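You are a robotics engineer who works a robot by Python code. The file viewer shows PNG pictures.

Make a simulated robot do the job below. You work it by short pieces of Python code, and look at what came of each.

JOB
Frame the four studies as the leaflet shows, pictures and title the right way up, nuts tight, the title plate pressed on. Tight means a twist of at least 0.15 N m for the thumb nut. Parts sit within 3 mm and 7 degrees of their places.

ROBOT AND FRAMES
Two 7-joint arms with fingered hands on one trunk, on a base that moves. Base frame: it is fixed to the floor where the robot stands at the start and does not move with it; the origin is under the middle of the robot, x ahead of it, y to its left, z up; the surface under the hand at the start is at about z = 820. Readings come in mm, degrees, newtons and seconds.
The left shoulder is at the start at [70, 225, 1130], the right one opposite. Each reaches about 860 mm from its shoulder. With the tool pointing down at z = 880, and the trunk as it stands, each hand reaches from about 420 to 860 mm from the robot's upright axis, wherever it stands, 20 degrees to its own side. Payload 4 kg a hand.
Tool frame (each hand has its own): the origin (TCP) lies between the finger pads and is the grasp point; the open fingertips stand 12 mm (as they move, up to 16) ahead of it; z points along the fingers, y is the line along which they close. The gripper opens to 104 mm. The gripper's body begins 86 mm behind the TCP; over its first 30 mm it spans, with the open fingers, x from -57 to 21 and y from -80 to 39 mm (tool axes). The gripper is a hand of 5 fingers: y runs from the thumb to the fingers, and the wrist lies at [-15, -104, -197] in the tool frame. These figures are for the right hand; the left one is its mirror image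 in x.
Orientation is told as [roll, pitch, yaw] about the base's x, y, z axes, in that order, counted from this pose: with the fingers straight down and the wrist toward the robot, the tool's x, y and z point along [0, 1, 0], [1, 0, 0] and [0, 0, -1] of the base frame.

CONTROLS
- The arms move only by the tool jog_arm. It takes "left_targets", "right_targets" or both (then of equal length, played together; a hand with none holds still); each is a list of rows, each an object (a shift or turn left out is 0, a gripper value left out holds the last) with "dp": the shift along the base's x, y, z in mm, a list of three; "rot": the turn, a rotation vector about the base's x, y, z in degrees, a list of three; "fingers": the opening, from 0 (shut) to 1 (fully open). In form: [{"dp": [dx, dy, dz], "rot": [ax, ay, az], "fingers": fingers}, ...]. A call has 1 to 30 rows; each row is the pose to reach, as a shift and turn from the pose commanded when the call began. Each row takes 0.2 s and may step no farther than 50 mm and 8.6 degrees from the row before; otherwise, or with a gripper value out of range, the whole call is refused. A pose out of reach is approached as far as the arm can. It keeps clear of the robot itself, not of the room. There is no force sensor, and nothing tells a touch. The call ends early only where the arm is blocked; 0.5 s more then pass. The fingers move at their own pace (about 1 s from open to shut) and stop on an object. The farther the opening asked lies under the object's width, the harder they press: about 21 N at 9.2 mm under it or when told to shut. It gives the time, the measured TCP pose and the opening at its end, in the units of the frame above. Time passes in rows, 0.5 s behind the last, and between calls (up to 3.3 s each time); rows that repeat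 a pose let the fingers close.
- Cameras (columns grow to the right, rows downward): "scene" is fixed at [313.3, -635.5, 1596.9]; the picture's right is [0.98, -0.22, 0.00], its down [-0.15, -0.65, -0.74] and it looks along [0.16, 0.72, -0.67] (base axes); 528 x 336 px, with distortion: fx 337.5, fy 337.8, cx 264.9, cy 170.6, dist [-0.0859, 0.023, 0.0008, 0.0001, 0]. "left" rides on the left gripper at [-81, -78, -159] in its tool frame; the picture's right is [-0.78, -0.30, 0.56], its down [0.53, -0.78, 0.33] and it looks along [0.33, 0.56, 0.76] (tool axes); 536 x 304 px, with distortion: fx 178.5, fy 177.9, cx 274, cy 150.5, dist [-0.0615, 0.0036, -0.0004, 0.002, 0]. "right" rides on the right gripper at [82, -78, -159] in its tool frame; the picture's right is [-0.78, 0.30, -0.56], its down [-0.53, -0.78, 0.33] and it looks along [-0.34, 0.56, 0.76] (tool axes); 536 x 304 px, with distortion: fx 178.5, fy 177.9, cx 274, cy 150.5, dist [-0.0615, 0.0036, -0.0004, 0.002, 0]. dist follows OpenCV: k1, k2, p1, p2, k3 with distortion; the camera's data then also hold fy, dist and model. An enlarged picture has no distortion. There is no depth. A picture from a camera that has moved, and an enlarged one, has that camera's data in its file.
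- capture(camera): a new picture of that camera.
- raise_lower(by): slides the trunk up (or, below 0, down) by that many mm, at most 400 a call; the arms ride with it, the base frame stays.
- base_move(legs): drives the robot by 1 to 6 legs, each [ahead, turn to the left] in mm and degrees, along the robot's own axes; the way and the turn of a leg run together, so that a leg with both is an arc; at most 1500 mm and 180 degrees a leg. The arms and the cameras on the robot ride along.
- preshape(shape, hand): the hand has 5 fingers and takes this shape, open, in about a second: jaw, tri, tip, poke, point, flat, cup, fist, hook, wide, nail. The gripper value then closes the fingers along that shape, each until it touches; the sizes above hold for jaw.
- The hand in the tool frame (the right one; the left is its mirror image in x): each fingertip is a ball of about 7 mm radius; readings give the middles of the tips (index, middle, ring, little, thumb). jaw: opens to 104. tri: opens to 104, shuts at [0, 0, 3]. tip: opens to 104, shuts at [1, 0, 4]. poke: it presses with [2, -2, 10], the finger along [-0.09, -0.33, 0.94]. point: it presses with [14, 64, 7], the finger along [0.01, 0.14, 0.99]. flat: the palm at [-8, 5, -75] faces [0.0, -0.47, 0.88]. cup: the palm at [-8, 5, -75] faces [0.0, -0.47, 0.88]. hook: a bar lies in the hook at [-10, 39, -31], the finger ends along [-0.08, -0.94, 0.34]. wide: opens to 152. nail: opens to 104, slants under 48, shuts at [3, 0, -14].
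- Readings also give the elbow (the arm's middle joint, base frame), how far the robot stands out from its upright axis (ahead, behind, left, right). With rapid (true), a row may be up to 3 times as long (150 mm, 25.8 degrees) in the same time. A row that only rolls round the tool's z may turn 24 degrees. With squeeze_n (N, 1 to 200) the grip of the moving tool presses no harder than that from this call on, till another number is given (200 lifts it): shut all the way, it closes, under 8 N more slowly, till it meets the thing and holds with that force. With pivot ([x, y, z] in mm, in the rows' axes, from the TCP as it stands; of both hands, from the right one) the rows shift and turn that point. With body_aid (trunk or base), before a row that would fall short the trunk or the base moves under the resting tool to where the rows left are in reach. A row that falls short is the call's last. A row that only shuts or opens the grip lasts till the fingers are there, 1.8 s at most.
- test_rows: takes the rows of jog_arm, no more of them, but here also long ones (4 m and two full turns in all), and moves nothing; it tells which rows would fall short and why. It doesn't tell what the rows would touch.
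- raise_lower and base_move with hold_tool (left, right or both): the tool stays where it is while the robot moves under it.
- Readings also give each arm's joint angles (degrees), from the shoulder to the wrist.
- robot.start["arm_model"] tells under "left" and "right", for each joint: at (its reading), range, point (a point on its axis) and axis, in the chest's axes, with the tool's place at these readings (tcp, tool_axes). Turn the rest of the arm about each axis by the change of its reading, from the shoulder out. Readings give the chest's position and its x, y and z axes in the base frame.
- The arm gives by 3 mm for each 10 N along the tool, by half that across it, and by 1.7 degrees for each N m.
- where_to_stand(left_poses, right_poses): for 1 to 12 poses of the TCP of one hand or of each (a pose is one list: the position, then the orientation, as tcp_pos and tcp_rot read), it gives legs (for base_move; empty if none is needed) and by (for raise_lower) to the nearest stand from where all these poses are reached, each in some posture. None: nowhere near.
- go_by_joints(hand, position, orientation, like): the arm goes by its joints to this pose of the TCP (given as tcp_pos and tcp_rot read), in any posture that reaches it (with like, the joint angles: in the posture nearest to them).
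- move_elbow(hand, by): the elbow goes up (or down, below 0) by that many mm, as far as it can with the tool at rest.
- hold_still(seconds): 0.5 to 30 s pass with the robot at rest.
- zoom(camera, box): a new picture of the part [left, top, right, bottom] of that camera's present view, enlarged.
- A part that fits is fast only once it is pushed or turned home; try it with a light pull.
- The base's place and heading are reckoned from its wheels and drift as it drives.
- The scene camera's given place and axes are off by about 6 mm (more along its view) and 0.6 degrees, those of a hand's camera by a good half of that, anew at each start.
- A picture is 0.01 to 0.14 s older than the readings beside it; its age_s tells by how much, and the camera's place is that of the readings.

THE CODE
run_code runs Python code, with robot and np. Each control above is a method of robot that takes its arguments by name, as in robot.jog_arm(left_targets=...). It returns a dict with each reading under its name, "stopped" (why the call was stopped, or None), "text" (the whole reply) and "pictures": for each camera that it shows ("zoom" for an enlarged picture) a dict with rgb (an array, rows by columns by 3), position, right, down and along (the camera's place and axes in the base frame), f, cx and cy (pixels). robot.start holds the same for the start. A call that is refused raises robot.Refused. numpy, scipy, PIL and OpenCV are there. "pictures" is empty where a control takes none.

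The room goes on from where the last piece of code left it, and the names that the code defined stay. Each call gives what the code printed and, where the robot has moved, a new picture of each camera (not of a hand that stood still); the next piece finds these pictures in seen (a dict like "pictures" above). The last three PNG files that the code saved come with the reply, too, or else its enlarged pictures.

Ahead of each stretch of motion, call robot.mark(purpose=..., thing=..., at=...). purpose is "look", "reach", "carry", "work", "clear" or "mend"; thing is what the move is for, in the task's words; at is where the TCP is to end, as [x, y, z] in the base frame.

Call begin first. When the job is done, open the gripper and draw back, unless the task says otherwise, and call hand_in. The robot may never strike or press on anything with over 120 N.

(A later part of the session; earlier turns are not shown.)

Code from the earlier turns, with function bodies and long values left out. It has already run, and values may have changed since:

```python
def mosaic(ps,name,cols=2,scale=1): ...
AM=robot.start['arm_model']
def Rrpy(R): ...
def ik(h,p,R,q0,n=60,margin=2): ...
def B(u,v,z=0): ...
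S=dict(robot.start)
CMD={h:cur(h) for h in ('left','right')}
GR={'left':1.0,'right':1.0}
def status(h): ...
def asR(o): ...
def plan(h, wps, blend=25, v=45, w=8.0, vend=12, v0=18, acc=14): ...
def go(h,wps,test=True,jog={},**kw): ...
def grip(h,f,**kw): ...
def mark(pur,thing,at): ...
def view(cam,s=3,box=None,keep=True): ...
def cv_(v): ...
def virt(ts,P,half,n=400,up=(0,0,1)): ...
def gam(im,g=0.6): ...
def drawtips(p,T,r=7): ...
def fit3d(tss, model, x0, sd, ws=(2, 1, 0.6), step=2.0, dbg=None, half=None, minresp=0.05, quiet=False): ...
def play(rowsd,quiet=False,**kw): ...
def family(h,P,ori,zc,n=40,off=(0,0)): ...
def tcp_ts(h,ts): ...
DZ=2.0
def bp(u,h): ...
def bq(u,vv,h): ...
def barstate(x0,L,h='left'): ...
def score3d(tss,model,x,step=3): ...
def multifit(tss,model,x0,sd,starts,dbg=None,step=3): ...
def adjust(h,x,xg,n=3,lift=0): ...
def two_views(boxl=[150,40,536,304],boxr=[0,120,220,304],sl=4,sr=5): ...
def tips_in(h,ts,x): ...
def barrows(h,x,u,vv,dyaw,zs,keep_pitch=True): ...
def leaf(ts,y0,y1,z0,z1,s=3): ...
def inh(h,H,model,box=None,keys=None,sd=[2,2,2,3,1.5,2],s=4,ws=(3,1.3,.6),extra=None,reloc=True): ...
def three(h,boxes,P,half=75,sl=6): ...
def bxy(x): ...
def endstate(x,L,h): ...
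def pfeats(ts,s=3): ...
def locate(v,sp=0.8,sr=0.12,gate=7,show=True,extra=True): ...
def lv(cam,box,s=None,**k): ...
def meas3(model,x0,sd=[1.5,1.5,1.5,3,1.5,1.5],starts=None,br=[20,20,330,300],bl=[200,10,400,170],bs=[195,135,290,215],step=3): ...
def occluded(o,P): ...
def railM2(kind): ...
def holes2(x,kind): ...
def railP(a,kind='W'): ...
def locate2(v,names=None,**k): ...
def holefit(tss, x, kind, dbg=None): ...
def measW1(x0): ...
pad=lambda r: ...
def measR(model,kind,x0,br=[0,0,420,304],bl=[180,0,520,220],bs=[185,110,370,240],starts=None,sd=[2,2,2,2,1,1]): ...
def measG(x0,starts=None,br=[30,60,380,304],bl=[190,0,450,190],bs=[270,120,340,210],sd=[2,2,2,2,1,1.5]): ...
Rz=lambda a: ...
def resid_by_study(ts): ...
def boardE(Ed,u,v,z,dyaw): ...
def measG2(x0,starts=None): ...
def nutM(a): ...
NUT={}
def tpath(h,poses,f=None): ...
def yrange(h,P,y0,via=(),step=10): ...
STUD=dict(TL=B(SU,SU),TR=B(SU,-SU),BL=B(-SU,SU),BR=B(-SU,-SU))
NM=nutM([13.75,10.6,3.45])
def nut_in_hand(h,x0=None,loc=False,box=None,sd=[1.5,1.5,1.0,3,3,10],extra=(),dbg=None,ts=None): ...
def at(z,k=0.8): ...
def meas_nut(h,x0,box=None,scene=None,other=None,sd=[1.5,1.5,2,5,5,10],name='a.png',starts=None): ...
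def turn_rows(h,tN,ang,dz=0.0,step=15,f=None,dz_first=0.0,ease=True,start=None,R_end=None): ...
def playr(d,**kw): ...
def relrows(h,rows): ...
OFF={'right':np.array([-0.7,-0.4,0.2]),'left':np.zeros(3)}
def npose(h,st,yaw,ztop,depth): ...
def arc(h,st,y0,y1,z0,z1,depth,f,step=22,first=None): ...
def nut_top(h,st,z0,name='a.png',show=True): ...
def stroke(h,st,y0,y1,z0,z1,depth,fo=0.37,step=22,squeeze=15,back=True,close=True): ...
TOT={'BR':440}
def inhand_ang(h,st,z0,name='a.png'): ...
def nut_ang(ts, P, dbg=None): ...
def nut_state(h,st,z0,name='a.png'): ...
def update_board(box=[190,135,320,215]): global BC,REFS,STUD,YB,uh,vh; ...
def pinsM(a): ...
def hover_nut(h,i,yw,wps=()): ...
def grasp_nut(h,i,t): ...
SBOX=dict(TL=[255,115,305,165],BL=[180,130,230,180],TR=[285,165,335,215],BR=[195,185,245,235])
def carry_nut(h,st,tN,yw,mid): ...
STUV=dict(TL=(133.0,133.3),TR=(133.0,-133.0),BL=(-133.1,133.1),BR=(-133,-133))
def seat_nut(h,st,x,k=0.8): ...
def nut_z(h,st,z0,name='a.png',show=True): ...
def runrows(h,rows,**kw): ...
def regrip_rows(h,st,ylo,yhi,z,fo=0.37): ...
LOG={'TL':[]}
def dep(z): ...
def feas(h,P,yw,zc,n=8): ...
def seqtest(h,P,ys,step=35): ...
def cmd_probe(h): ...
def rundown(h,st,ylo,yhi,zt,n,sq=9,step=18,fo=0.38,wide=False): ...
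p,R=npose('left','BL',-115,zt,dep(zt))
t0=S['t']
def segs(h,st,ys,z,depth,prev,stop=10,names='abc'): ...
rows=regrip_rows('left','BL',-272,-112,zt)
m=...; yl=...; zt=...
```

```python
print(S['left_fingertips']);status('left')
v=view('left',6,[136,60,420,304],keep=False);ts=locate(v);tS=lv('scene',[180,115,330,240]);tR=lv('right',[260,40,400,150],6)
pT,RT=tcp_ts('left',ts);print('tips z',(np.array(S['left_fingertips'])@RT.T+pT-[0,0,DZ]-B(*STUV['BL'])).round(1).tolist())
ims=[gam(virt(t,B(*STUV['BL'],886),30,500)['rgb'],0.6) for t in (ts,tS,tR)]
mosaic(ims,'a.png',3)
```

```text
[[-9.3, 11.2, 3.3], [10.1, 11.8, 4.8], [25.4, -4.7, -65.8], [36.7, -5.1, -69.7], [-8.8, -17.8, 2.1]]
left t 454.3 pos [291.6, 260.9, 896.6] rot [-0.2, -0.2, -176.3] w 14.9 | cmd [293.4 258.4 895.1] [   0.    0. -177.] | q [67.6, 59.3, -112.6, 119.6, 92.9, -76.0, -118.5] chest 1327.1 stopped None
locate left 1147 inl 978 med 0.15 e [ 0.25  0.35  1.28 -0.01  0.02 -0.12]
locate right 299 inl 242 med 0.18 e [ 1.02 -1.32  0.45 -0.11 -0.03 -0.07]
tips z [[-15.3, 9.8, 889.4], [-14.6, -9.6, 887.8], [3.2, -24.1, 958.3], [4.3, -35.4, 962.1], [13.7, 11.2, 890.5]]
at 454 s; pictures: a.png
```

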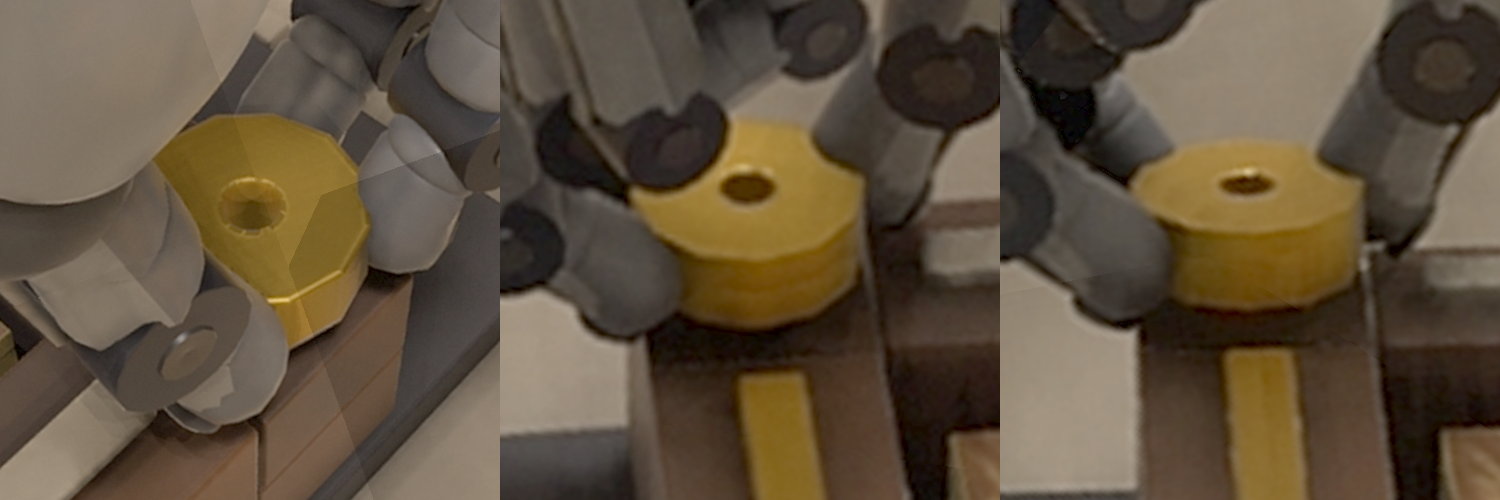

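```python
P0,R0c=CMD['left'];zt=895.0
OFF['left']=np.array([0.2,0.0,-0.5])
rows=[(P0,R0c,0.42)]+[(*npose('left','BL',y,zt,5.3),0.4) for y in (-184,-192,-192)]
mark('work','thumb nut',rows[-1][0])
r=play({'left':rows},quiet=True);update_board()
m=nut_z('left','BL',zt,'c.png')
```

```text
board moved [ 0.02 -0.01 -0.04] 1099 res 0.15
z axis 895.93 joint [-133.41  133.01  895.26] ang 7.4 (q 0.57) yaw 168 rel 19.4 twist read 0.00 cam 0.09 cmd-act [ 0.8  1.  -0.2] tool [-0.9 -0.9 -2.4] w 42.1
at 456 s; pictures: scene, left, c.png
```

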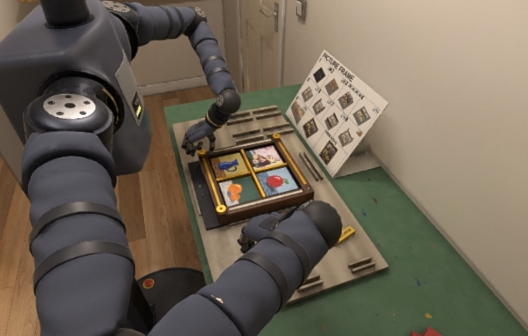

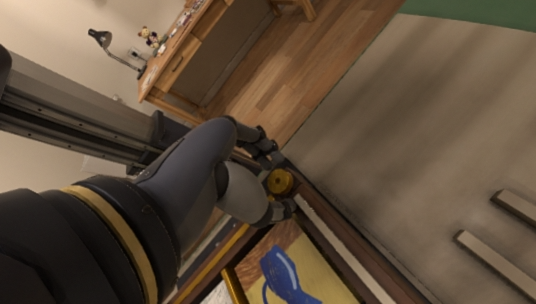

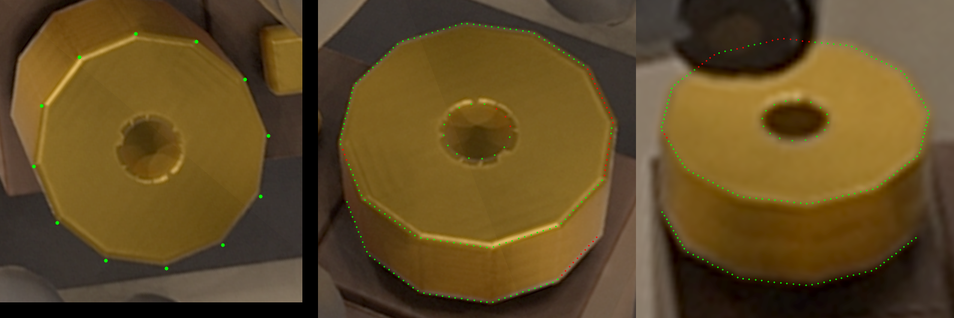

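```python
r=grip('left',0,squeeze_n=200,quiet=True)
m0=nut_z('left','BL',zt,'c.png');print([S['left_fingertips'][i] for i in(0,1,4)])
for k,(ya,yb) in enumerate(((-192,-217),(-217,-242))):
    m,yl,zt=segs('left','BL',[ya,yb],zt,5.3,m0,names='ab'[k]*3);m0=m;print([S['left_fingertips'][i] for i in(0,1,4)])
    if np.linalg.norm(m['off'][:2])>4.5: break
```

```text
z axis 895.91 joint [-133.43  133.01  895.2 ] ang 7.8 (q 0.38) yaw 168 rel 19.8 twist read 0.10 cam 0.15 cmd-act [0.  1.3 0.3] tool [-1.  -0.  -2.8] w 19.2
[[-9.0, 16.0, 3.9], [9.5, 15.8, 3.5], [-1.0, -17.5, 2.7]]
z axis 895.30 joint [-133.23  133.21  894.98] ang 7.4 (q 0.32) yaw 143 rel 14.4 twist read 0.20 cam 0.25 cmd-act [2.1 3.8 0.3] tool [-3.9  0.3 -2.7] w 18.2
   part -192 -217 lag 24.6
[[-8.1, 16.7, 4.7], [8.4, 12.3, 3.5], [-0.1, -17.0, 1.3]]
z axis 895.26 joint [-133.16  133.31  895.03] ang 7.1 (q 0.32) yaw 118 rel 9.1 twist read 0.30 cam 0.35 cmd-act [4.  3.6 0.2] tool [-4.8  1.  -2.6] w 16.4
   part -217 -242 lag 24.7
[[-9.8, 17.1, 4.5], [9.8, 10.9, 3.1], [-6.1, -17.0, 3.6]]
at 460 s; pictures: scene, left, c.png, a.png, b.png
```

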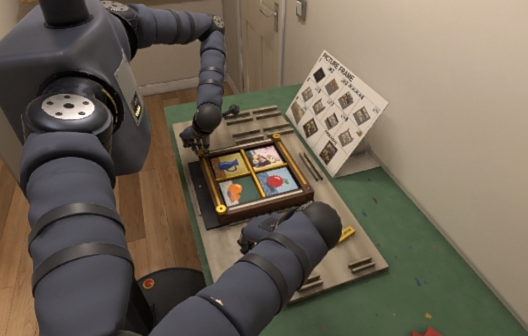

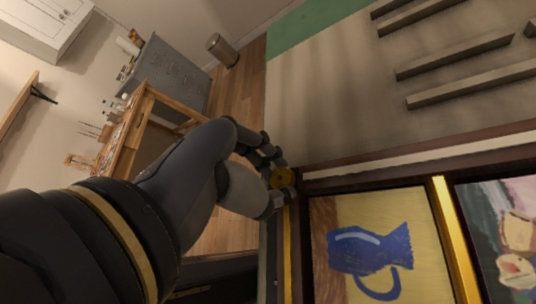

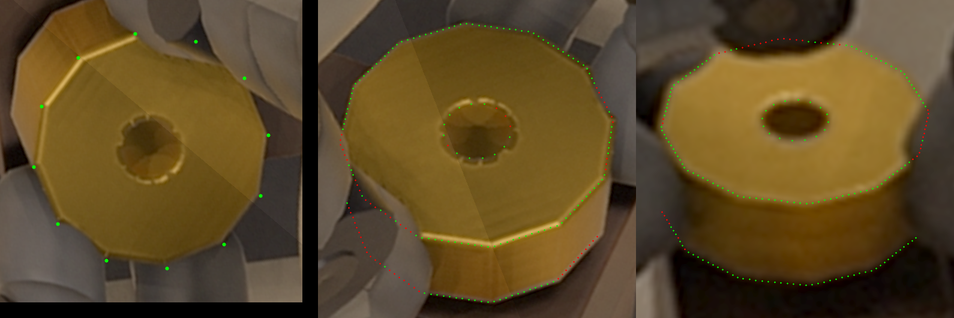

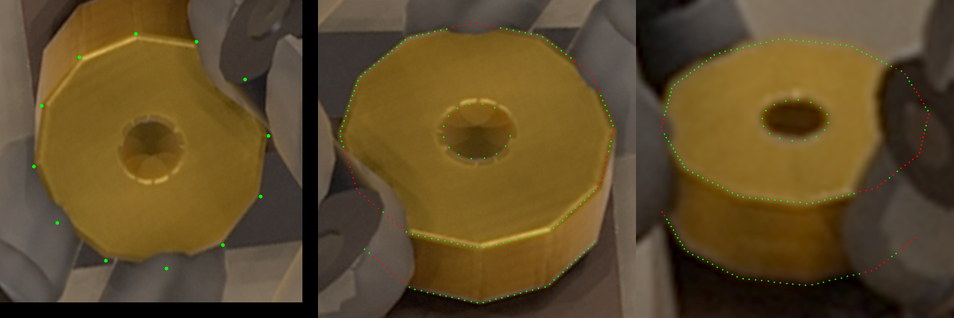

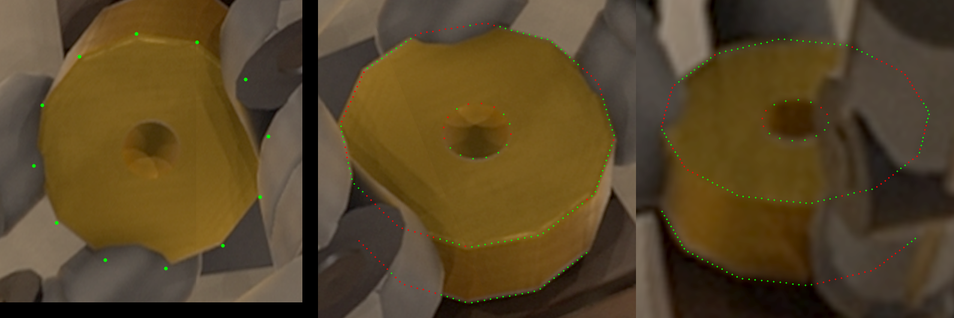

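```python
def pose_loc(h,n=2):
    out=[]
    for k in range(n):
        v=view(h,5,[0,0,400,304] if h=='right' else [136,0,536,304],keep=False);ts=locate(v,show=False,sp=1.5,sr=0.4);pT,RT=tcp_ts(h,ts);out.append(np.r_[pT,Rrpy(RT)])
    return np.mean(out,0)
update_board();A=pose_loc('left');qa=np.array(S['left_joint angles']);ra=np.r_[S['left_tcp_pos'],S['left_tcp_rot']]
mark('clear','thumb nut',CMD['left'][0])
r=grip('left',0.45);update_board()
Bq_=pose_loc('left');print('spring back cam',(Bq_-A).round(2),'read',(np.r_[S['left_tcp_pos'],S['left_tcp_rot']]-ra).round(2),'dq',(np.array(S['left_joint angles'])-qa).round(1))
m=nut_z('left','BL',895.0,'a.png')
```

```text
board moved [ 0.06 -0.04 -0.05] 1069 res 0.15
left t 461.8 pos [294.4, 257.8, 895.3] rot [-0.1, -0.2, 117.9] w 46.4 | cmd [294.8 258.4 894.6] [  0.   0. 118.] | q [71.2, 41.5, -125.1, 128.1, 68.5, -95.3, -144.7] chest 1328.4 stopped None
board moved [-0.01  0.05  0.02] 1052 res 0.14
spring back cam [ 3.25  2.5  -0.27 -0.2  -0.12 -0.33] read [ 3.1  3.3  0.5 -0.3 -0.1 -0.4] dq [ 0.2  0.  -0.1 -0.1 -0.2 -0.2 -0.4]
z axis 895.24 joint [-133.2   133.18  894.92] ang 7.2 (q 0.53) yaw 118 rel 9.2 twist read -0.10 cam -0.02 cmd-act [0.7 1.1 0.5] tool [-0.7  0.2 -2.9] w 46.4
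at 462 s; pictures: scene, left, a.png
```

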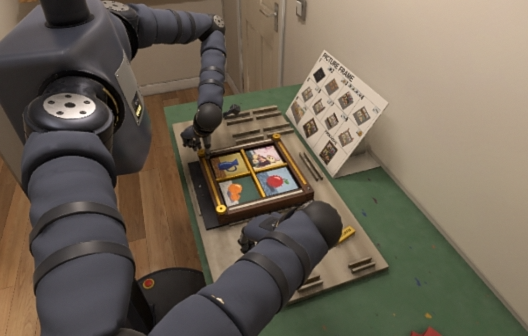

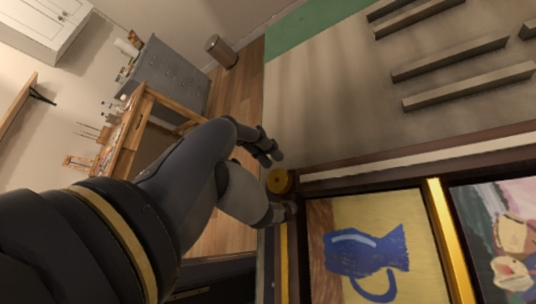

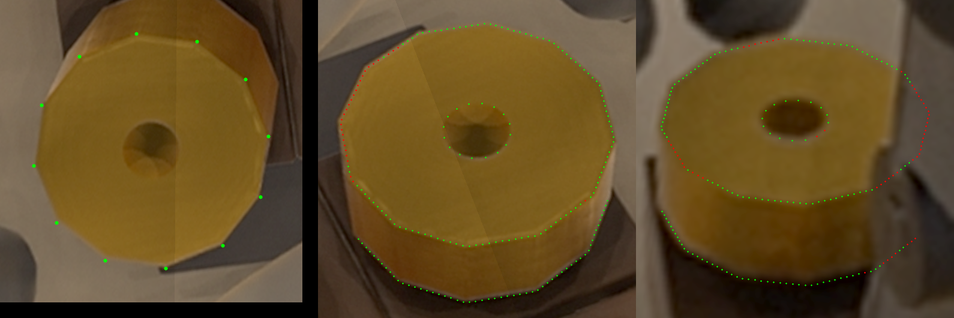

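```python
P0,R0c=CMD['left'];Pw=B(70,200,975)
rl=plan('left',[(P0+[0,0,35],None,0.45),(0.5*(P0+Pw)+[10,0,25],-162,0.5),(Pw,-83,0.5)],blend=15,v0=10,vend=10,w=8.4)
rr=plan('right',[([*NUT[3][:2],915],119,0.4),([*NUT[3][:2],878],119,0.38)],blend=10,v0=10,vend=8,v=25)
print(len(rl),len(rr));rr=[(CMD['right'][0],CMD['right'][1],GR['right'])]*max(0,len(rl)-len(rr))+rr
t=robot.test_rows(left_targets=relrows('left',rl),right_targets=relrows('right',rr))['text'];print(t[:200])
if 'every row' in t:
    mark('reach','thumb nut',[*NUT[3][:2],878])
    r=play({'left':rl,'right':rr})
    v=view('right',5,[200,100,340,260],keep=False);ts=cv_(v);dbg=[]
    xn=fit3d([ts],lambda a:NM,NUT[3][:6],[3,3,.3,0,0,3],ws=(3,1.5,.6),step=3,dbg=dbg,half=30)
    pT,RT=tcp_ts('right',ts);t=RT.T@(xn[:3]+[0,0,DZ]-pT);print('nut in tool',t.round(2),[S['right_fingertips'][k] for k in(0,1,4)],'cmd-act',(CMD['right'][0]-pT).round(1))
    dbg.append(drawtips(virt(ts,[*xn[:2],865],50,530),np.array(S['right_fingertips'])@RT.T+pT-[0,0,DZ]));mosaic(dbg,'a.png',2,0.75)
```

```text
22 7
every row is in reach
left fingertips at the last pose, as now bent (base frame): [[482.0, 318.0, 972.0], [499.0, 319.0, 972.0], [512.0, 358.0, 1032.0], [523.0, 362.0, 1039.0], [484.0, 380.0, 973.0]]

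left t 466.7 pos [487.8, 348.8, 975.1] rot [-0.4, -0.2, -82.8] w 50.7 | cmd [487.9 349.6 975. ] [  0.   0. -83.] | q [76.1, 76.8, -101.4, 96.9, 124.5, -53.8, -82.4] chest 1328.8 stopped None
right t 466.7 pos [383.8, -241.9, 878.6] rot [-0.1, -0.1, 118.9] w 39.4 | cmd [ 384.1 -243.7  878. ] [  0.   0. 119.] | q [56.0, 64.6, -95.6, 105.7, 107.4, -54.8, -94.4] chest 1328.8 stopped None
fit [ 384.2  -244.19  851.92    0.      0.     11.08] sd [0.07 0.17 0.27 1.08] inl [(95, 128)]
nut in tool [-0.41 -0.16 25.13] [[8.8, 27.1, 3.5], [-8.1, 26.0, 4.1], [-0.4, -26.2, 3.8]] cmd-act [ 0.3  0.6 -1. ]
at 467 s; pictures: scene, right, left, a.png
```

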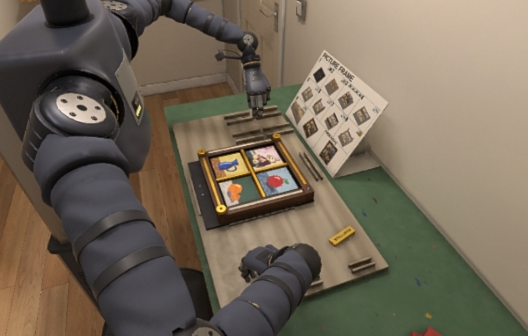

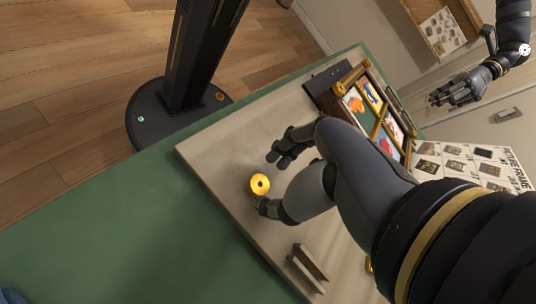

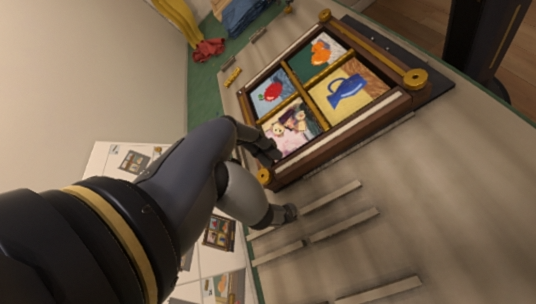

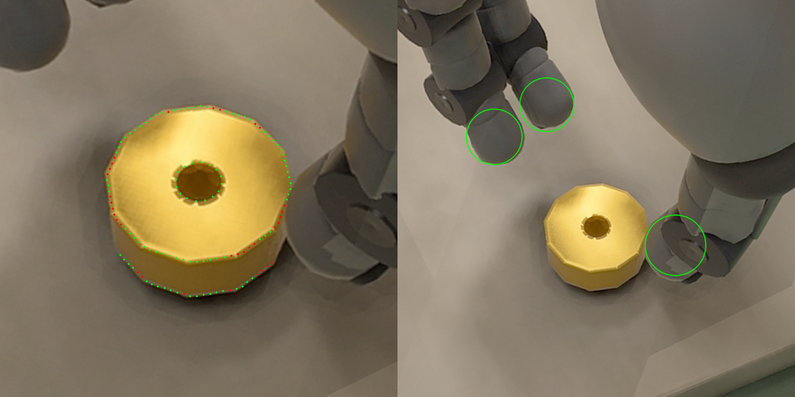

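```python
import inspect
print(t, TOT, LOG.keys(), STUD)
status('right'); status('left')
```

```text
[-0.41262145 -0.16254077 25.12558799] {'BR': 1608, 'TL': 1645, 'BL': 1535} dict_keys(['TL', 'BL']) {'TL': array([558.80126766, 291.03156787,   0.        ]), 'TR': array([592.17269346,  27.13320119,   0.        ]), 'BL': array([294.90290097, 257.66014207,   0.        ]), 'BR': array([328.27432678,  -6.23822462,   0.        ])}
right t 466.7 pos [383.8, -241.9, 878.6] rot [-0.1, -0.1, 118.9] w 39.4 | cmd [ 384.1 -243.7  878. ] [  0.   0. 119.] | q [56.0, 64.6, -95.6, 105.7, 107.4, -54.8, -94.4] chest 1328.8 stopped None
left t 466.7 pos [487.8, 348.8, 975.1] rot [-0.4, -0.2, -82.8] w 50.7 | cmd [487.9 349.6 975. ] [  0.   0. -83.] | q [76.1, 76.8, -101.4, 96.9, 124.5, -53.8, -82.4] chest 1328.8 stopped None
at 467 s; pictures: none, as the robot has not moved
```

```python
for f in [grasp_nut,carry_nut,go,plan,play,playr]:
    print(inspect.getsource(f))
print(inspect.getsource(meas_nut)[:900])
P=STUD['TR']+[0,0,897]
print(P,SBOX)
for y0 in (119,150,90):
    print(y0,yrange('right',P,y0,via=[([384.1,-243.7,930],119),([490,-100,940],(119+y0)/2)]))
```

```text
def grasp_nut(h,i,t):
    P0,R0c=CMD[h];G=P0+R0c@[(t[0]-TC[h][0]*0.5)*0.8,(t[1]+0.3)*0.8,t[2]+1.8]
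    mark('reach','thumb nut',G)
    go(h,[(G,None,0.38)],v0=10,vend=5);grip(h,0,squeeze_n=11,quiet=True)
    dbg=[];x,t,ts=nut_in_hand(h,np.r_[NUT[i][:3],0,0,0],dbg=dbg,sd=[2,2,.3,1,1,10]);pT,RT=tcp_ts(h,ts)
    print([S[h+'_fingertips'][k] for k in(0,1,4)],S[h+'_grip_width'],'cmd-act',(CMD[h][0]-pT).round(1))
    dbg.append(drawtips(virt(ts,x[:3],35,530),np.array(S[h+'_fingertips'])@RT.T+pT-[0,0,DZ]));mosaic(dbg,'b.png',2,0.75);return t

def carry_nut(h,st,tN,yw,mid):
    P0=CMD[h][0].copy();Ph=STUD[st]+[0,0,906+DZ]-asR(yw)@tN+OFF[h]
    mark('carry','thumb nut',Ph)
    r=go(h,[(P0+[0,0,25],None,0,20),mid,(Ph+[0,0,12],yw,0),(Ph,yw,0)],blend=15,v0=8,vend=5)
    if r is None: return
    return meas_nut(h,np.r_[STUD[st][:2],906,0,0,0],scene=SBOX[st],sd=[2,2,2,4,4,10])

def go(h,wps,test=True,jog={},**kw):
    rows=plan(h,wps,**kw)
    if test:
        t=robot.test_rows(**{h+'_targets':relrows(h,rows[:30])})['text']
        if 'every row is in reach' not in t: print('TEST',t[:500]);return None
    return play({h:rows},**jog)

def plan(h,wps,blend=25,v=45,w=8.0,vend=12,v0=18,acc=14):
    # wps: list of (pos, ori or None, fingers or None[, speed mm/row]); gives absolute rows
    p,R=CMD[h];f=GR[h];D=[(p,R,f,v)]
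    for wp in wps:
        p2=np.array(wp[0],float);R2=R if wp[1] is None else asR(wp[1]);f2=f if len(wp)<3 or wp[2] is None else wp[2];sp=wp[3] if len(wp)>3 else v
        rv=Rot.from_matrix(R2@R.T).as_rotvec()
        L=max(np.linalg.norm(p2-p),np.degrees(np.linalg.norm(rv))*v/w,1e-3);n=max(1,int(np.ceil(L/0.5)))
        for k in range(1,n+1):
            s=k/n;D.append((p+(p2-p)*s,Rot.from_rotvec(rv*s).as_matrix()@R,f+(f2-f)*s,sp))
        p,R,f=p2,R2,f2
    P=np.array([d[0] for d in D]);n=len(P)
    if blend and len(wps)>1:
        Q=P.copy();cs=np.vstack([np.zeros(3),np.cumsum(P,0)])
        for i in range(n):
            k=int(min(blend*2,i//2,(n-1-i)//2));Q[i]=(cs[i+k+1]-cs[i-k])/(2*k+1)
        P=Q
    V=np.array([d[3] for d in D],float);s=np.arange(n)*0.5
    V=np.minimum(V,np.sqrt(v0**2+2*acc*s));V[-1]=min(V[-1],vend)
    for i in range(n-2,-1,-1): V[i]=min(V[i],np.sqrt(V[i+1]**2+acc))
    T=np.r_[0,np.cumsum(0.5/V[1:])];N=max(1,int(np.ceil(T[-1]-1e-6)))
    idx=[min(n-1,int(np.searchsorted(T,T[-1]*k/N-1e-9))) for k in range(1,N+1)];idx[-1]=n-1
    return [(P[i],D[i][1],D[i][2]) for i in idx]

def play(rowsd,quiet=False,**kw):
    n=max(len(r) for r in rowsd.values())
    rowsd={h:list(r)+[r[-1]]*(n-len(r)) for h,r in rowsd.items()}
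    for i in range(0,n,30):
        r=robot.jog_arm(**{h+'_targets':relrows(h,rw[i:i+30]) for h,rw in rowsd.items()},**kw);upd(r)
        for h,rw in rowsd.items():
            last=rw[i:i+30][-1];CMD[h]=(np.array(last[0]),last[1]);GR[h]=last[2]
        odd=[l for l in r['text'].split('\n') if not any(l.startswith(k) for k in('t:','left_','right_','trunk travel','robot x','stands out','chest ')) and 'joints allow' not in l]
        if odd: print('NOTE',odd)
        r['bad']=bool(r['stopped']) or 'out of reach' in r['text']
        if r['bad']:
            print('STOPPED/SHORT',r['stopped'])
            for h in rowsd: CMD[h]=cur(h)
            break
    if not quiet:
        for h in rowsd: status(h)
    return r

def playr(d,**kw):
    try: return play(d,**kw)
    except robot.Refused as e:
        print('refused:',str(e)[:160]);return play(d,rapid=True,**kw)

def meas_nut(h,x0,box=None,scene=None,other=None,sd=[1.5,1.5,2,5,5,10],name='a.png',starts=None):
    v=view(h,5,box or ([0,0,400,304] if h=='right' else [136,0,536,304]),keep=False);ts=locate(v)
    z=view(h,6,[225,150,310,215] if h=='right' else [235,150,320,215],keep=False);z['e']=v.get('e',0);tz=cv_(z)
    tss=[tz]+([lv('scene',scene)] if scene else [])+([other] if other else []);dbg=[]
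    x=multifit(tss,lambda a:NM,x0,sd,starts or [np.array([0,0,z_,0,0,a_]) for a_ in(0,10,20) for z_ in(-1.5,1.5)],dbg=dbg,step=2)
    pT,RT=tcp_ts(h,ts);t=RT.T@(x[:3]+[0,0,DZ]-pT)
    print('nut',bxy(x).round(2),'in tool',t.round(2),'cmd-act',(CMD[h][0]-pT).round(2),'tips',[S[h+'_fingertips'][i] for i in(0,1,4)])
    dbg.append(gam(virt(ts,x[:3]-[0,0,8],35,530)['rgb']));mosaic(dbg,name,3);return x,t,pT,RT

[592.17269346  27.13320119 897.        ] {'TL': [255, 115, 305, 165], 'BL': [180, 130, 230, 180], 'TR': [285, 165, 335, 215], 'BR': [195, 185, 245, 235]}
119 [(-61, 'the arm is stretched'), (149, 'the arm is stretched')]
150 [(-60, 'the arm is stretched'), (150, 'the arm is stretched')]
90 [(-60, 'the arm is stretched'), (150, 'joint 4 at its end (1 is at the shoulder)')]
at 467 s; pictures: scene
```

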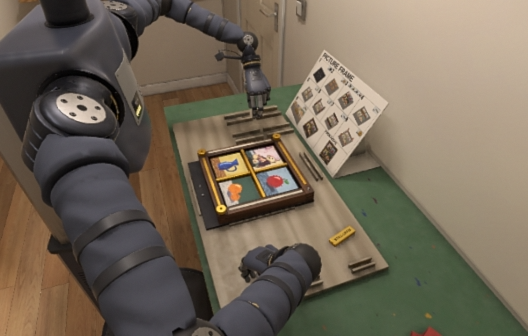

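```python
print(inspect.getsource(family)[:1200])
tN=grasp_nut('right',3,t);print(tN)
```

```text
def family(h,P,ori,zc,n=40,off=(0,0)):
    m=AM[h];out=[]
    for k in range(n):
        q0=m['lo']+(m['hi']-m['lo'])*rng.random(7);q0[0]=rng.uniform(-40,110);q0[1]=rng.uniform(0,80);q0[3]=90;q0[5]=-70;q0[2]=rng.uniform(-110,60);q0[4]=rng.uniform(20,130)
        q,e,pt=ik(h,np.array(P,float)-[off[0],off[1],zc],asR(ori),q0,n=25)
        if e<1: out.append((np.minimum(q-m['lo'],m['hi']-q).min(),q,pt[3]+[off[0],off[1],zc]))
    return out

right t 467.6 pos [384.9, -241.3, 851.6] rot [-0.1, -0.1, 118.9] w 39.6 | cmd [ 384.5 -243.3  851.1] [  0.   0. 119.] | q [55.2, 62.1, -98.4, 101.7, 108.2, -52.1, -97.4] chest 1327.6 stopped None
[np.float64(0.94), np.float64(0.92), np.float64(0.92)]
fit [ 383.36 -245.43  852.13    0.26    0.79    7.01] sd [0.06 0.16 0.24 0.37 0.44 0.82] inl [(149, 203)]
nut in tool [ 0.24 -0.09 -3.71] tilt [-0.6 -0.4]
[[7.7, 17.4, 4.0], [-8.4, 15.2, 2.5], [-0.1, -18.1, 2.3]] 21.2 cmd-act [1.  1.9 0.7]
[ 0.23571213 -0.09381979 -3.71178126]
at 469 s; pictures: scene, right, b.png
```

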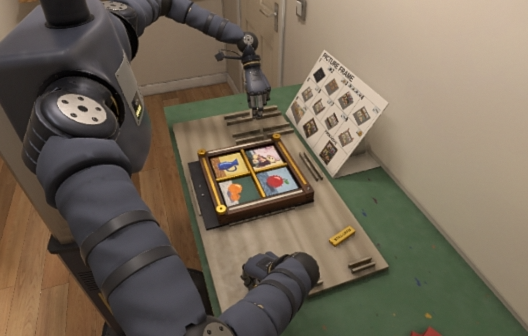

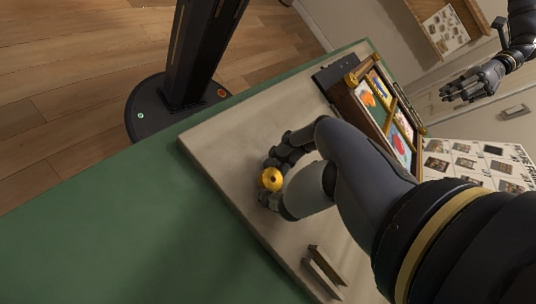

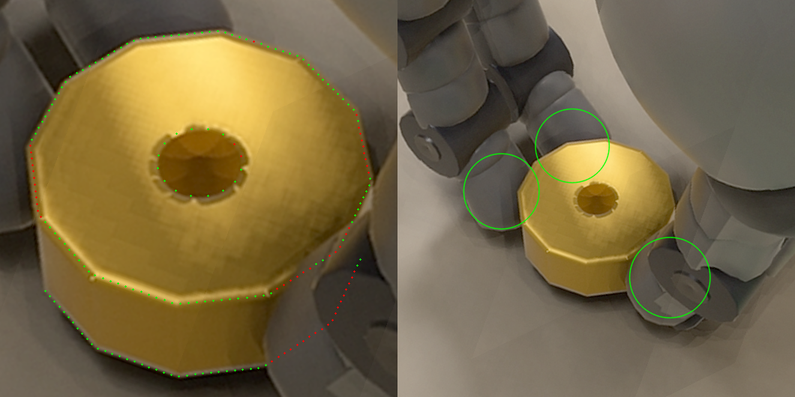

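```python
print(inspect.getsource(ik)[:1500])
P=STUD['TR']+[0,0,897]
q=np.array(S['right_joint angles'],float)
for y in range(150,-70,-15):
    q,e,pt=ik('right',P-[60.5,0,1328],asR(y),q,n=60)
    print(y,q.round(0),round(e,1),(pt[3]+[60.5,0,1328]).round(0))
print(AM['right']['lo'],AM['right']['hi'])
```

```text
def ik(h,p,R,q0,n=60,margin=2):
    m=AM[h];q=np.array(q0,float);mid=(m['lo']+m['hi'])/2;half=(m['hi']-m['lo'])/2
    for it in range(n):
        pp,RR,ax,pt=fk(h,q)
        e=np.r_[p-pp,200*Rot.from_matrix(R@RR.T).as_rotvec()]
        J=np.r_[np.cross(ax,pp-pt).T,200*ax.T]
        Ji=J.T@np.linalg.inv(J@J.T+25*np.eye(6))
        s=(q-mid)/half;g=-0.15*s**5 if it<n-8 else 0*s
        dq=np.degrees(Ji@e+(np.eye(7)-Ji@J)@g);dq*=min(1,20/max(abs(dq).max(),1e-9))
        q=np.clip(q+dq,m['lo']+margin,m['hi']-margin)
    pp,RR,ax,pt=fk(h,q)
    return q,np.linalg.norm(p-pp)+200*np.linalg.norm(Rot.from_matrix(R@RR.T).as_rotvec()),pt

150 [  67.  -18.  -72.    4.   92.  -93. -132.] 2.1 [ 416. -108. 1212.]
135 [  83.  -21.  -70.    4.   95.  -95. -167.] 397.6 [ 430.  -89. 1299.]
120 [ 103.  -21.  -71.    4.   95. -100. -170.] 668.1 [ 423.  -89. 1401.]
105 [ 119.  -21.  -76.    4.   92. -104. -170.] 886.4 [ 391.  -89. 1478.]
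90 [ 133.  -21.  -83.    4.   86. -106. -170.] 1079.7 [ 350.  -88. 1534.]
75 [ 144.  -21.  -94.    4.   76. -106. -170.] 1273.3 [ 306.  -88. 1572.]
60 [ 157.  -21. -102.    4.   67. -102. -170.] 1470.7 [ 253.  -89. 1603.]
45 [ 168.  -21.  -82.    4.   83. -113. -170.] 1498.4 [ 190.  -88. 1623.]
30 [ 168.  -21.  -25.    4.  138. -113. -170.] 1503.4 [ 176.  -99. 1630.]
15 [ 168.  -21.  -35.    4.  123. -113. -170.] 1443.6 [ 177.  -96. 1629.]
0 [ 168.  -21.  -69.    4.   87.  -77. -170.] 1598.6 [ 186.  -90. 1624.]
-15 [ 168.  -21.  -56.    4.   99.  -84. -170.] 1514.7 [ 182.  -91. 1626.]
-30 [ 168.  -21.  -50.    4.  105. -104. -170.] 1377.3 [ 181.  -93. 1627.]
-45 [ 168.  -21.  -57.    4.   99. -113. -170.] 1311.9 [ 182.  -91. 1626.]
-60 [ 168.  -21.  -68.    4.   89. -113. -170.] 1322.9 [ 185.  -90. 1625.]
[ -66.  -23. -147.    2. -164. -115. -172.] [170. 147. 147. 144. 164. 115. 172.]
at 469 s; pictures: none, as the robot has not moved
```

```python
q=np.array(S['right_joint angles'],float)
for k in np.linspace(0,1,8):
    q,e,pt=ik('right',np.array([384,-243,930])*(1-k)+P*k-[60.5,0,1328],asR(119-14*k),q,n=30)
q105=q.copy()
for ys in (range(105,160,10),range(105,-70,-15)):
  q=q105.copy()
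  for y in ys:
    q,e,pt=ik('right',P-[60.5,0,1328],asR(y),q,n=20)
    print(y,q.round(0),round(e,1),(pt[3]+[60.5,0,1328]).round(0))
print(seqtest('right',P,[119,-50,125,-50,125]))
```

```text
105 [ 54.  11. -68.  59.  88. -68. -71.] 0.0 [ 400. -269. 1143.]
115 [ 56.   7. -68.  52.  91. -74. -82.] 0.0 [ 409. -248. 1151.]
125 [ 59.   3. -69.  44.  93. -80. -94.] 0.0 [ 416. -224. 1162.]
135 [  61.   -2.  -71.   34.   94.  -85. -106.] 0.0 [ 422. -194. 1175.]
145 [  64.   -9.  -72.   20.   93.  -91. -120.] 0.0 [ 423. -152. 1192.]
155 [  66.  -17.  -73.    7.   91.  -95. -134.] 7.0 [ 417. -113. 1209.]
105 [ 54.  11. -68.  59.  88. -68. -71.] 0.0 [ 400. -269. 1143.]
90 [ 52.  15. -68.  69.  80. -59. -51.] 0.0 [ 388. -294. 1133.]
75 [ 50.  18. -69.  76.  69. -53. -29.] 0.0 [ 378. -312. 1127.]
60 [ 47.  20. -69.  83.  53. -51.  -5.] 0.0 [ 368. -319. 1118.]
45 [ 44.  19. -68.  87.  37. -55.  17.] 0.0 [ 356. -315. 1104.]
30 [ 41.  17. -66.  89.  23. -62.  35.] 0.0 [ 346. -302. 1090.]
15 [ 38.  13. -65.  90.  12. -71.  50.] 0.0 [ 339. -282. 1078.]
0 [ 37.   9. -64.  88.   4. -80.  63.] 0.0 [ 335. -257. 1070.]
-15 [ 36.   4. -63.  84.  -2. -89.  75.] 0.0 [ 333. -228. 1067.]
-30 [ 36.  -2. -61.  78.  -7. -97.  85.] 0.0 [ 332. -197. 1068.]
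-45 [  37.   -7.  -58.   71.  -10. -103.   96.] 0.0 [ 333. -166. 1074.]
-60 [  38.  -13.  -54.   62.  -12. -108.  106.] 0.0 [ 337. -136. 1086.]
ok
at 469 s; pictures: scene
```

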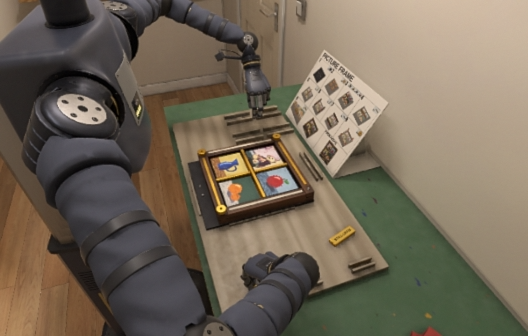

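```python
update_board()
print(STUD['TR'])
res=carry_nut('right','TR',tN,125,([480,-115,935],121,0))
x,tN2,pT,RT=res
print(x, STUV['TR'])
```

```text
board moved [-0.01  0.02 -0.01] 1150 res 0.15
[592.14419975  27.12983449   0.        ]
right t 472.2 pos [591.7, 28.1, 905.9] rot [0.2, 0.0, 124.5] w 20.2 | cmd [591.8  27.2 904.3] [  0.   0. 125.] | q [67.5, 5.5, -90.5, 46.3, 114.1, -71.3, -93.9] chest 1325.7 stopped None
locate right 2523 inl 2109 med 0.14 e [0.34 0.29 0.95 0.07 0.08 0.06]
[np.float64(0.61), np.float64(0.61), np.float64(0.61), np.float64(0.61), np.float64(0.61), np.float64(0.61)]
fit [591.18  26.47 907.66  -0.5   -0.18  13.86] sd [0.05 0.2  0.29 0.37 0.43 0.7 ] inl [(171, 203), (21, 203)]
nut [ 131.96 -133.53  907.66   -0.5    -0.18    6.67] in tool [ 0.6  -0.59 -4.4 ] cmd-act [ 0.46 -0.06 -0.97] tips [[8.6, 16.1, 4.1], [-8.4, 15.2, 2.5], [-0.1, -18.1, 2.3]]
[591.17687037  26.4722742  907.65825342  -0.49656021  -0.1840941   13.86390108] (133.0, -133.0)
at 472 s; pictures: scene, right, a.png
```

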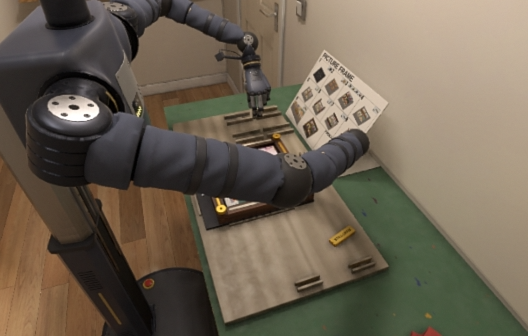

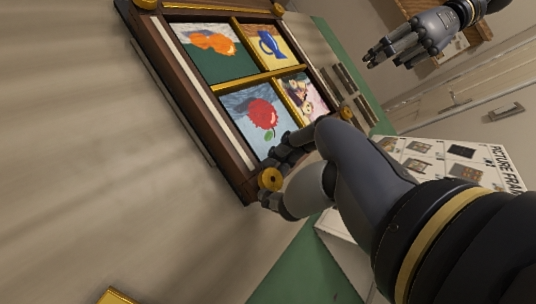

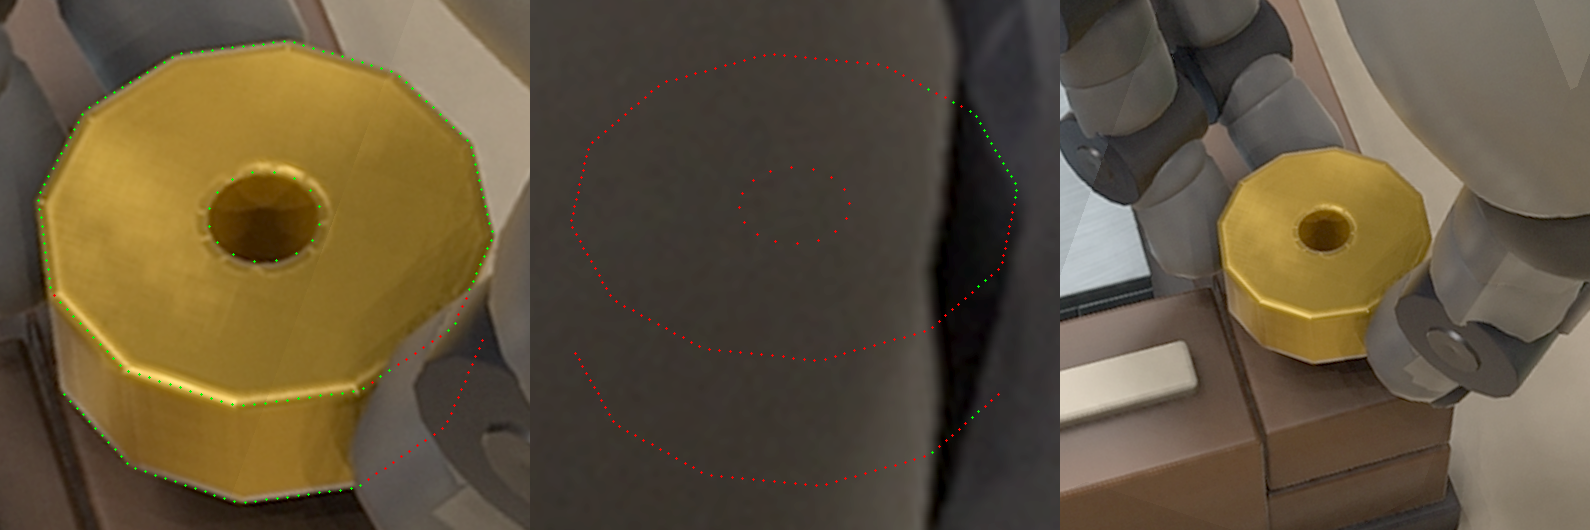

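```python
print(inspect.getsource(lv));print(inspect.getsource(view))
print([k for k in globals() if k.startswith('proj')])
v=view('left',3,[0,0,536,304],keep=False);tl=locate(v)
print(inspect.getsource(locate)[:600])
```

```text
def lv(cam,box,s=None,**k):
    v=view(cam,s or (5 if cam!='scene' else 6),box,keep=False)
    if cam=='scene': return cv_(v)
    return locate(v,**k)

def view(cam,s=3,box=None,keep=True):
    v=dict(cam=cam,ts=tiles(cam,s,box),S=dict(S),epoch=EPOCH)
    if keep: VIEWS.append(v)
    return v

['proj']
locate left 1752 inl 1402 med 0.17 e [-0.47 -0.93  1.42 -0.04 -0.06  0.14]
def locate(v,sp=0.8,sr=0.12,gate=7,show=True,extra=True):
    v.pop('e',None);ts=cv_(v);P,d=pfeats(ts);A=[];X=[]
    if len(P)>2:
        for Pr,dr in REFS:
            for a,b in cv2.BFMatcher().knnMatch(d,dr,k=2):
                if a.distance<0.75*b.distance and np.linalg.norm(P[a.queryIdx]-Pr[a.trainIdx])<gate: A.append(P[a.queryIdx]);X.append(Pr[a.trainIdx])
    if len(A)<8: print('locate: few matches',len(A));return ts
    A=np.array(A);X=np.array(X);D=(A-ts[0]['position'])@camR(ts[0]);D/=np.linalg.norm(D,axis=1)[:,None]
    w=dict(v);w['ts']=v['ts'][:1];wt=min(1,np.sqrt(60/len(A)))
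at 472 s; pictures: 6081_zoom.png, 6082_zoom.png, 6083_zoom.png
```

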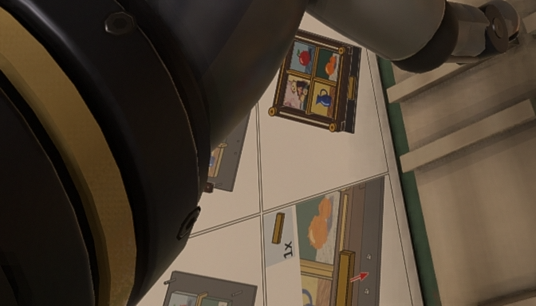

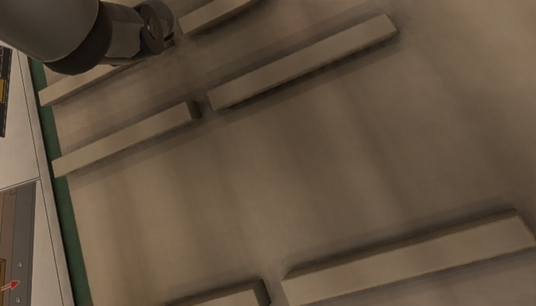

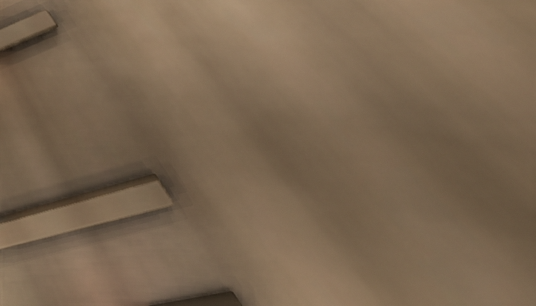

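```python
eL=v['e']
c=robot.capture(camera='left')['pictures']['left']
d=x[:3]+[0,0,DZ]-np.array(c['position']);pc=np.array([d@c['right'],d@c['down'],d@c['along']]);px=c['f']*pc[:2]/pc[2]+[c['cx'],c['cy']];print(px,np.linalg.norm(d))
from PIL import Image
Image.fromarray(c['rgb']).resize((1072,608)).save('a.png')
```

```text
[230.72296219  83.80660079] 491.42288371187675
at 472 s; pictures: a.png
```

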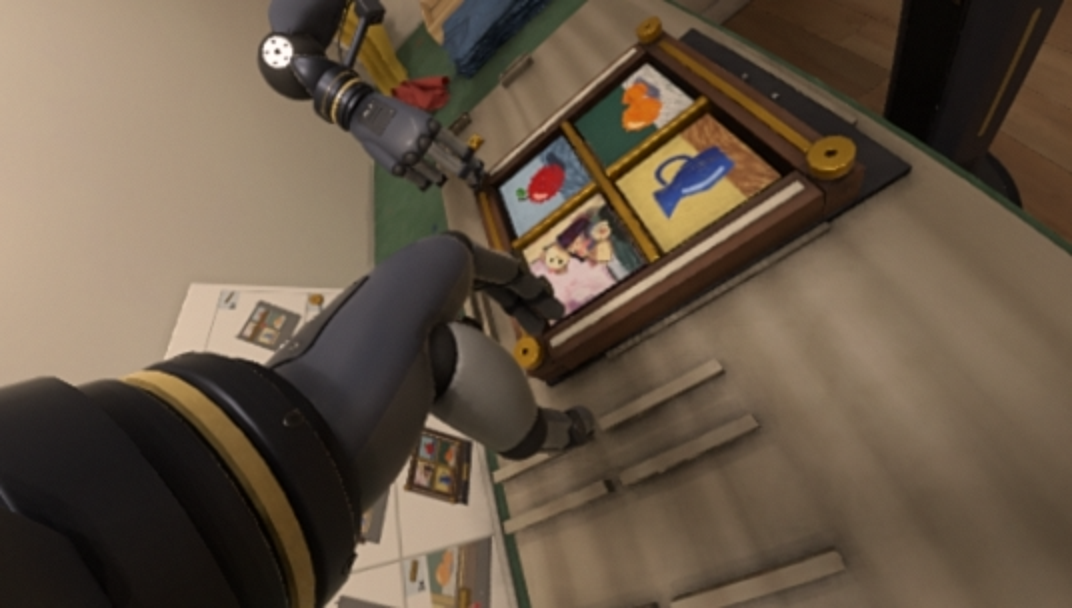

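```python
sb=SBOX['TR'];SBOX['TR']=None
x1=x.copy();x1[:3]+=[0.1,0.2,-0.3]
res=seat_nut('right','TR',x1);SBOX['TR']=sb
x,tN,pT,RT=res
```

```text
right t 473.3 pos [592.7, 29.8, 897.2] rot [0.0, -0.2, 125.1] w 20.5 | cmd [592.6  27.7 894.7] [ -0.   -0.4 125. ] | q [66.7, 4.2, -90.2, 43.5, 114.0, -71.8, -95.9] chest 1324.9 stopped None
locate right 2621 inl 2146 med 0.14 e [ 0.05 -0.1   0.99  0.1   0.07  0.05]
[np.float64(0.95), np.float64(0.94), np.float64(0.92), np.float64(0.91), np.float64(0.91), np.float64(0.91)]
fit [592.1   27.55 900.34   0.33   1.04  14.64] sd [0.06 0.24 0.34 0.42 0.44 0.77] inl [(156, 203)]
nut [ 133.01 -132.58  900.34    0.33    1.04    7.45] in tool [ 0.46 -0.6  -5.05] cmd-act [ 0.53 -0.59 -2.55] tips [[8.6, 16.1, 4.1], [-8.6, 15.3, 4.4], [-0.1, -18.1, 2.3]]
at 473 s; pictures: scene, right, a.png
```

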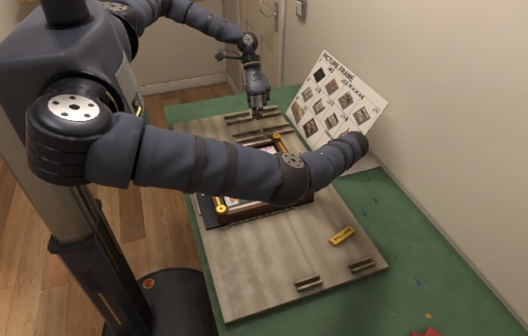

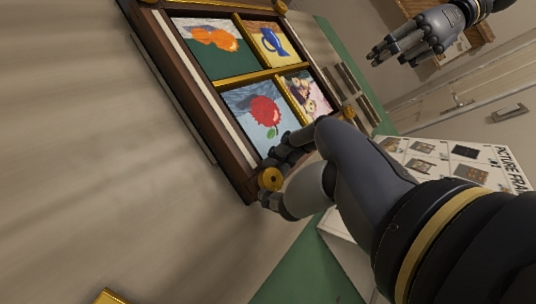

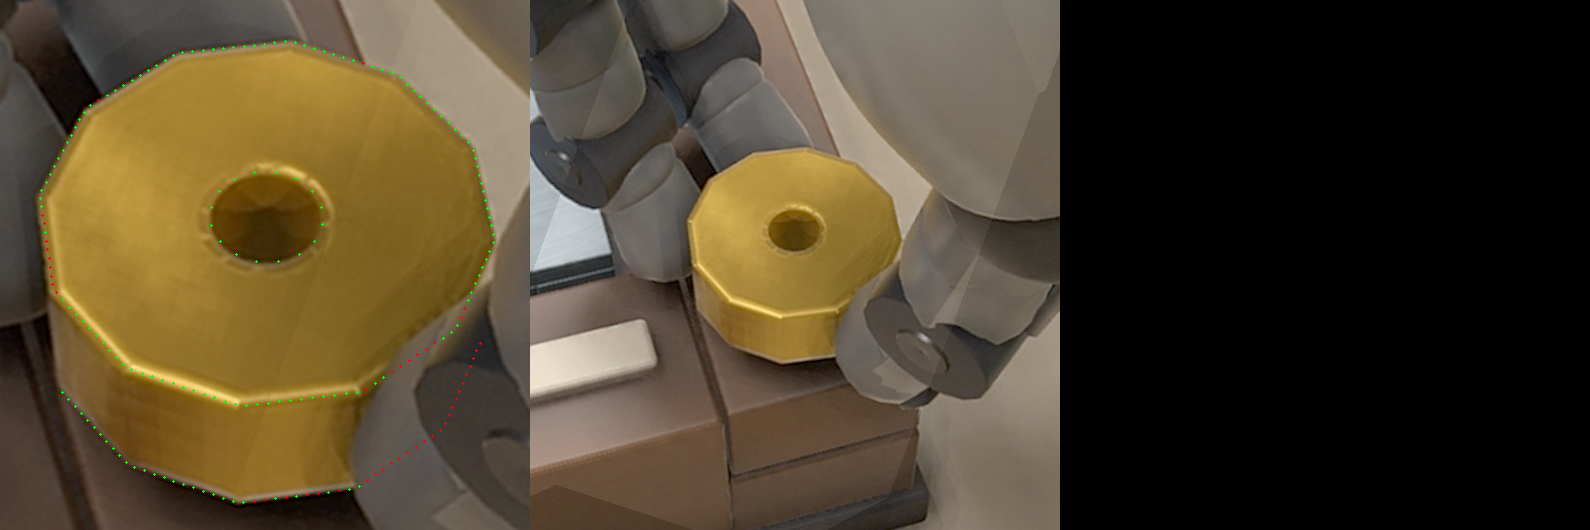

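```python
rows=turn_rows('right',tN,-177,dz=0.5,dz_first=0.3,step=18)
mark('work','thumb nut',rows[-1][0])
ok=runrows('right',rows);print(ok);status('right')
TOT['TR']=177;LOG['TR']=[nut_z('right','TR',898.4)]
```

```text
True
right t 476.3 pos [593.2, 26.7, 895.4] rot [0.3, -0.4, -51.9] w 20.2 | cmd [592.6  26.2 893.9] [ -0.   -0.4 -52. ] | q [57.1, -3.5, -87.7, 67.2, 26.9, -102.5, 123.3] chest 1327.1 stopped None
z axis 897.45 joint [ 133.34 -132.59  897.98] ang 19.0 (q 0.39) yaw -52 rel 11.0 twist read 0.10 cam 0.04 cmd-act [ 0.2 -1.2 -2.7] tool [ 0.1 -0.1 -3.4] w 20.2
at 476 s; pictures: scene, right, a.png
```

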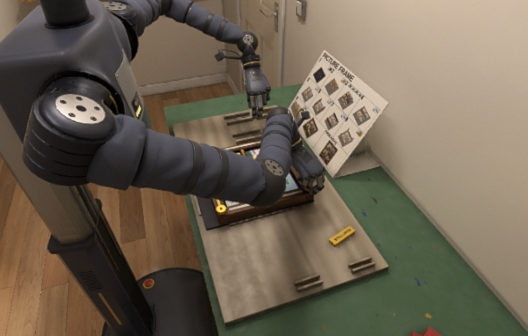

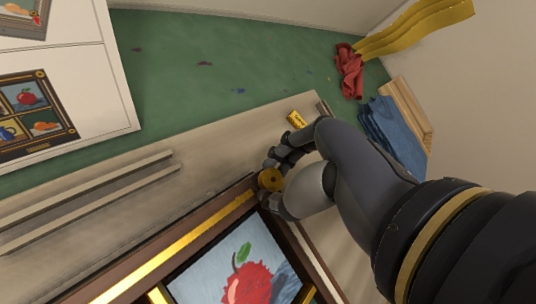

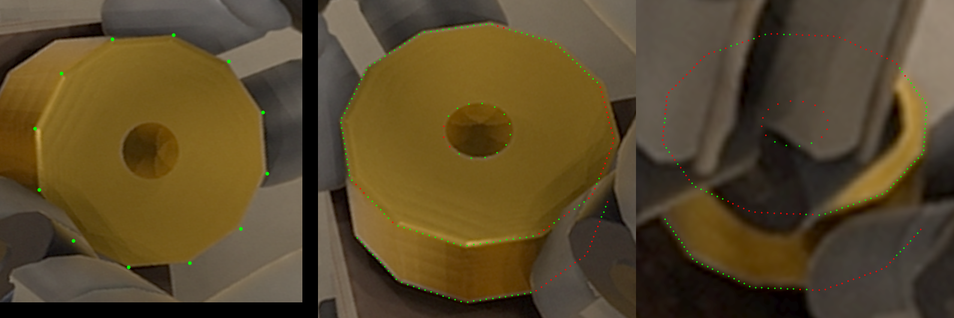

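```python
zt=rundown('right','TR',-52,128,898.1,3,sq=13)
```

```text
z axis 896.51 joint [ 133.27 -132.41  897.28] ang 16.4 (q 0.32) yaw -52 rel 8.4 twist read -0.30 cam -0.31 cmd-act [-0.2 -1.7 -0.3] tool [ 0.4  0.6 -1.2] w 18.4
   total 357 expected z 897.63 lag -2.7 time 7.9 rows 22 [52.2, -4.0, -79.8, 67.4, 18.3, -105.0, 118.3]
z axis 896.23 joint [ 133.2  -132.39  896.98] ang 29.0 (q 0.35) yaw -52 rel 21.0 twist read 0.00 cam 0.11 cmd-act [-0.4 -1.3 -0.1] tool [ 0.4  0.1 -1.6] w 17.6
   total 537 expected z 897.16 lag 12.6 time 6.9 rows 22 [50.5, -4.0, -77.6, 67.7, 15.5, -105.1, 116.7]
at 491 s; pictures: scene, a.png
```

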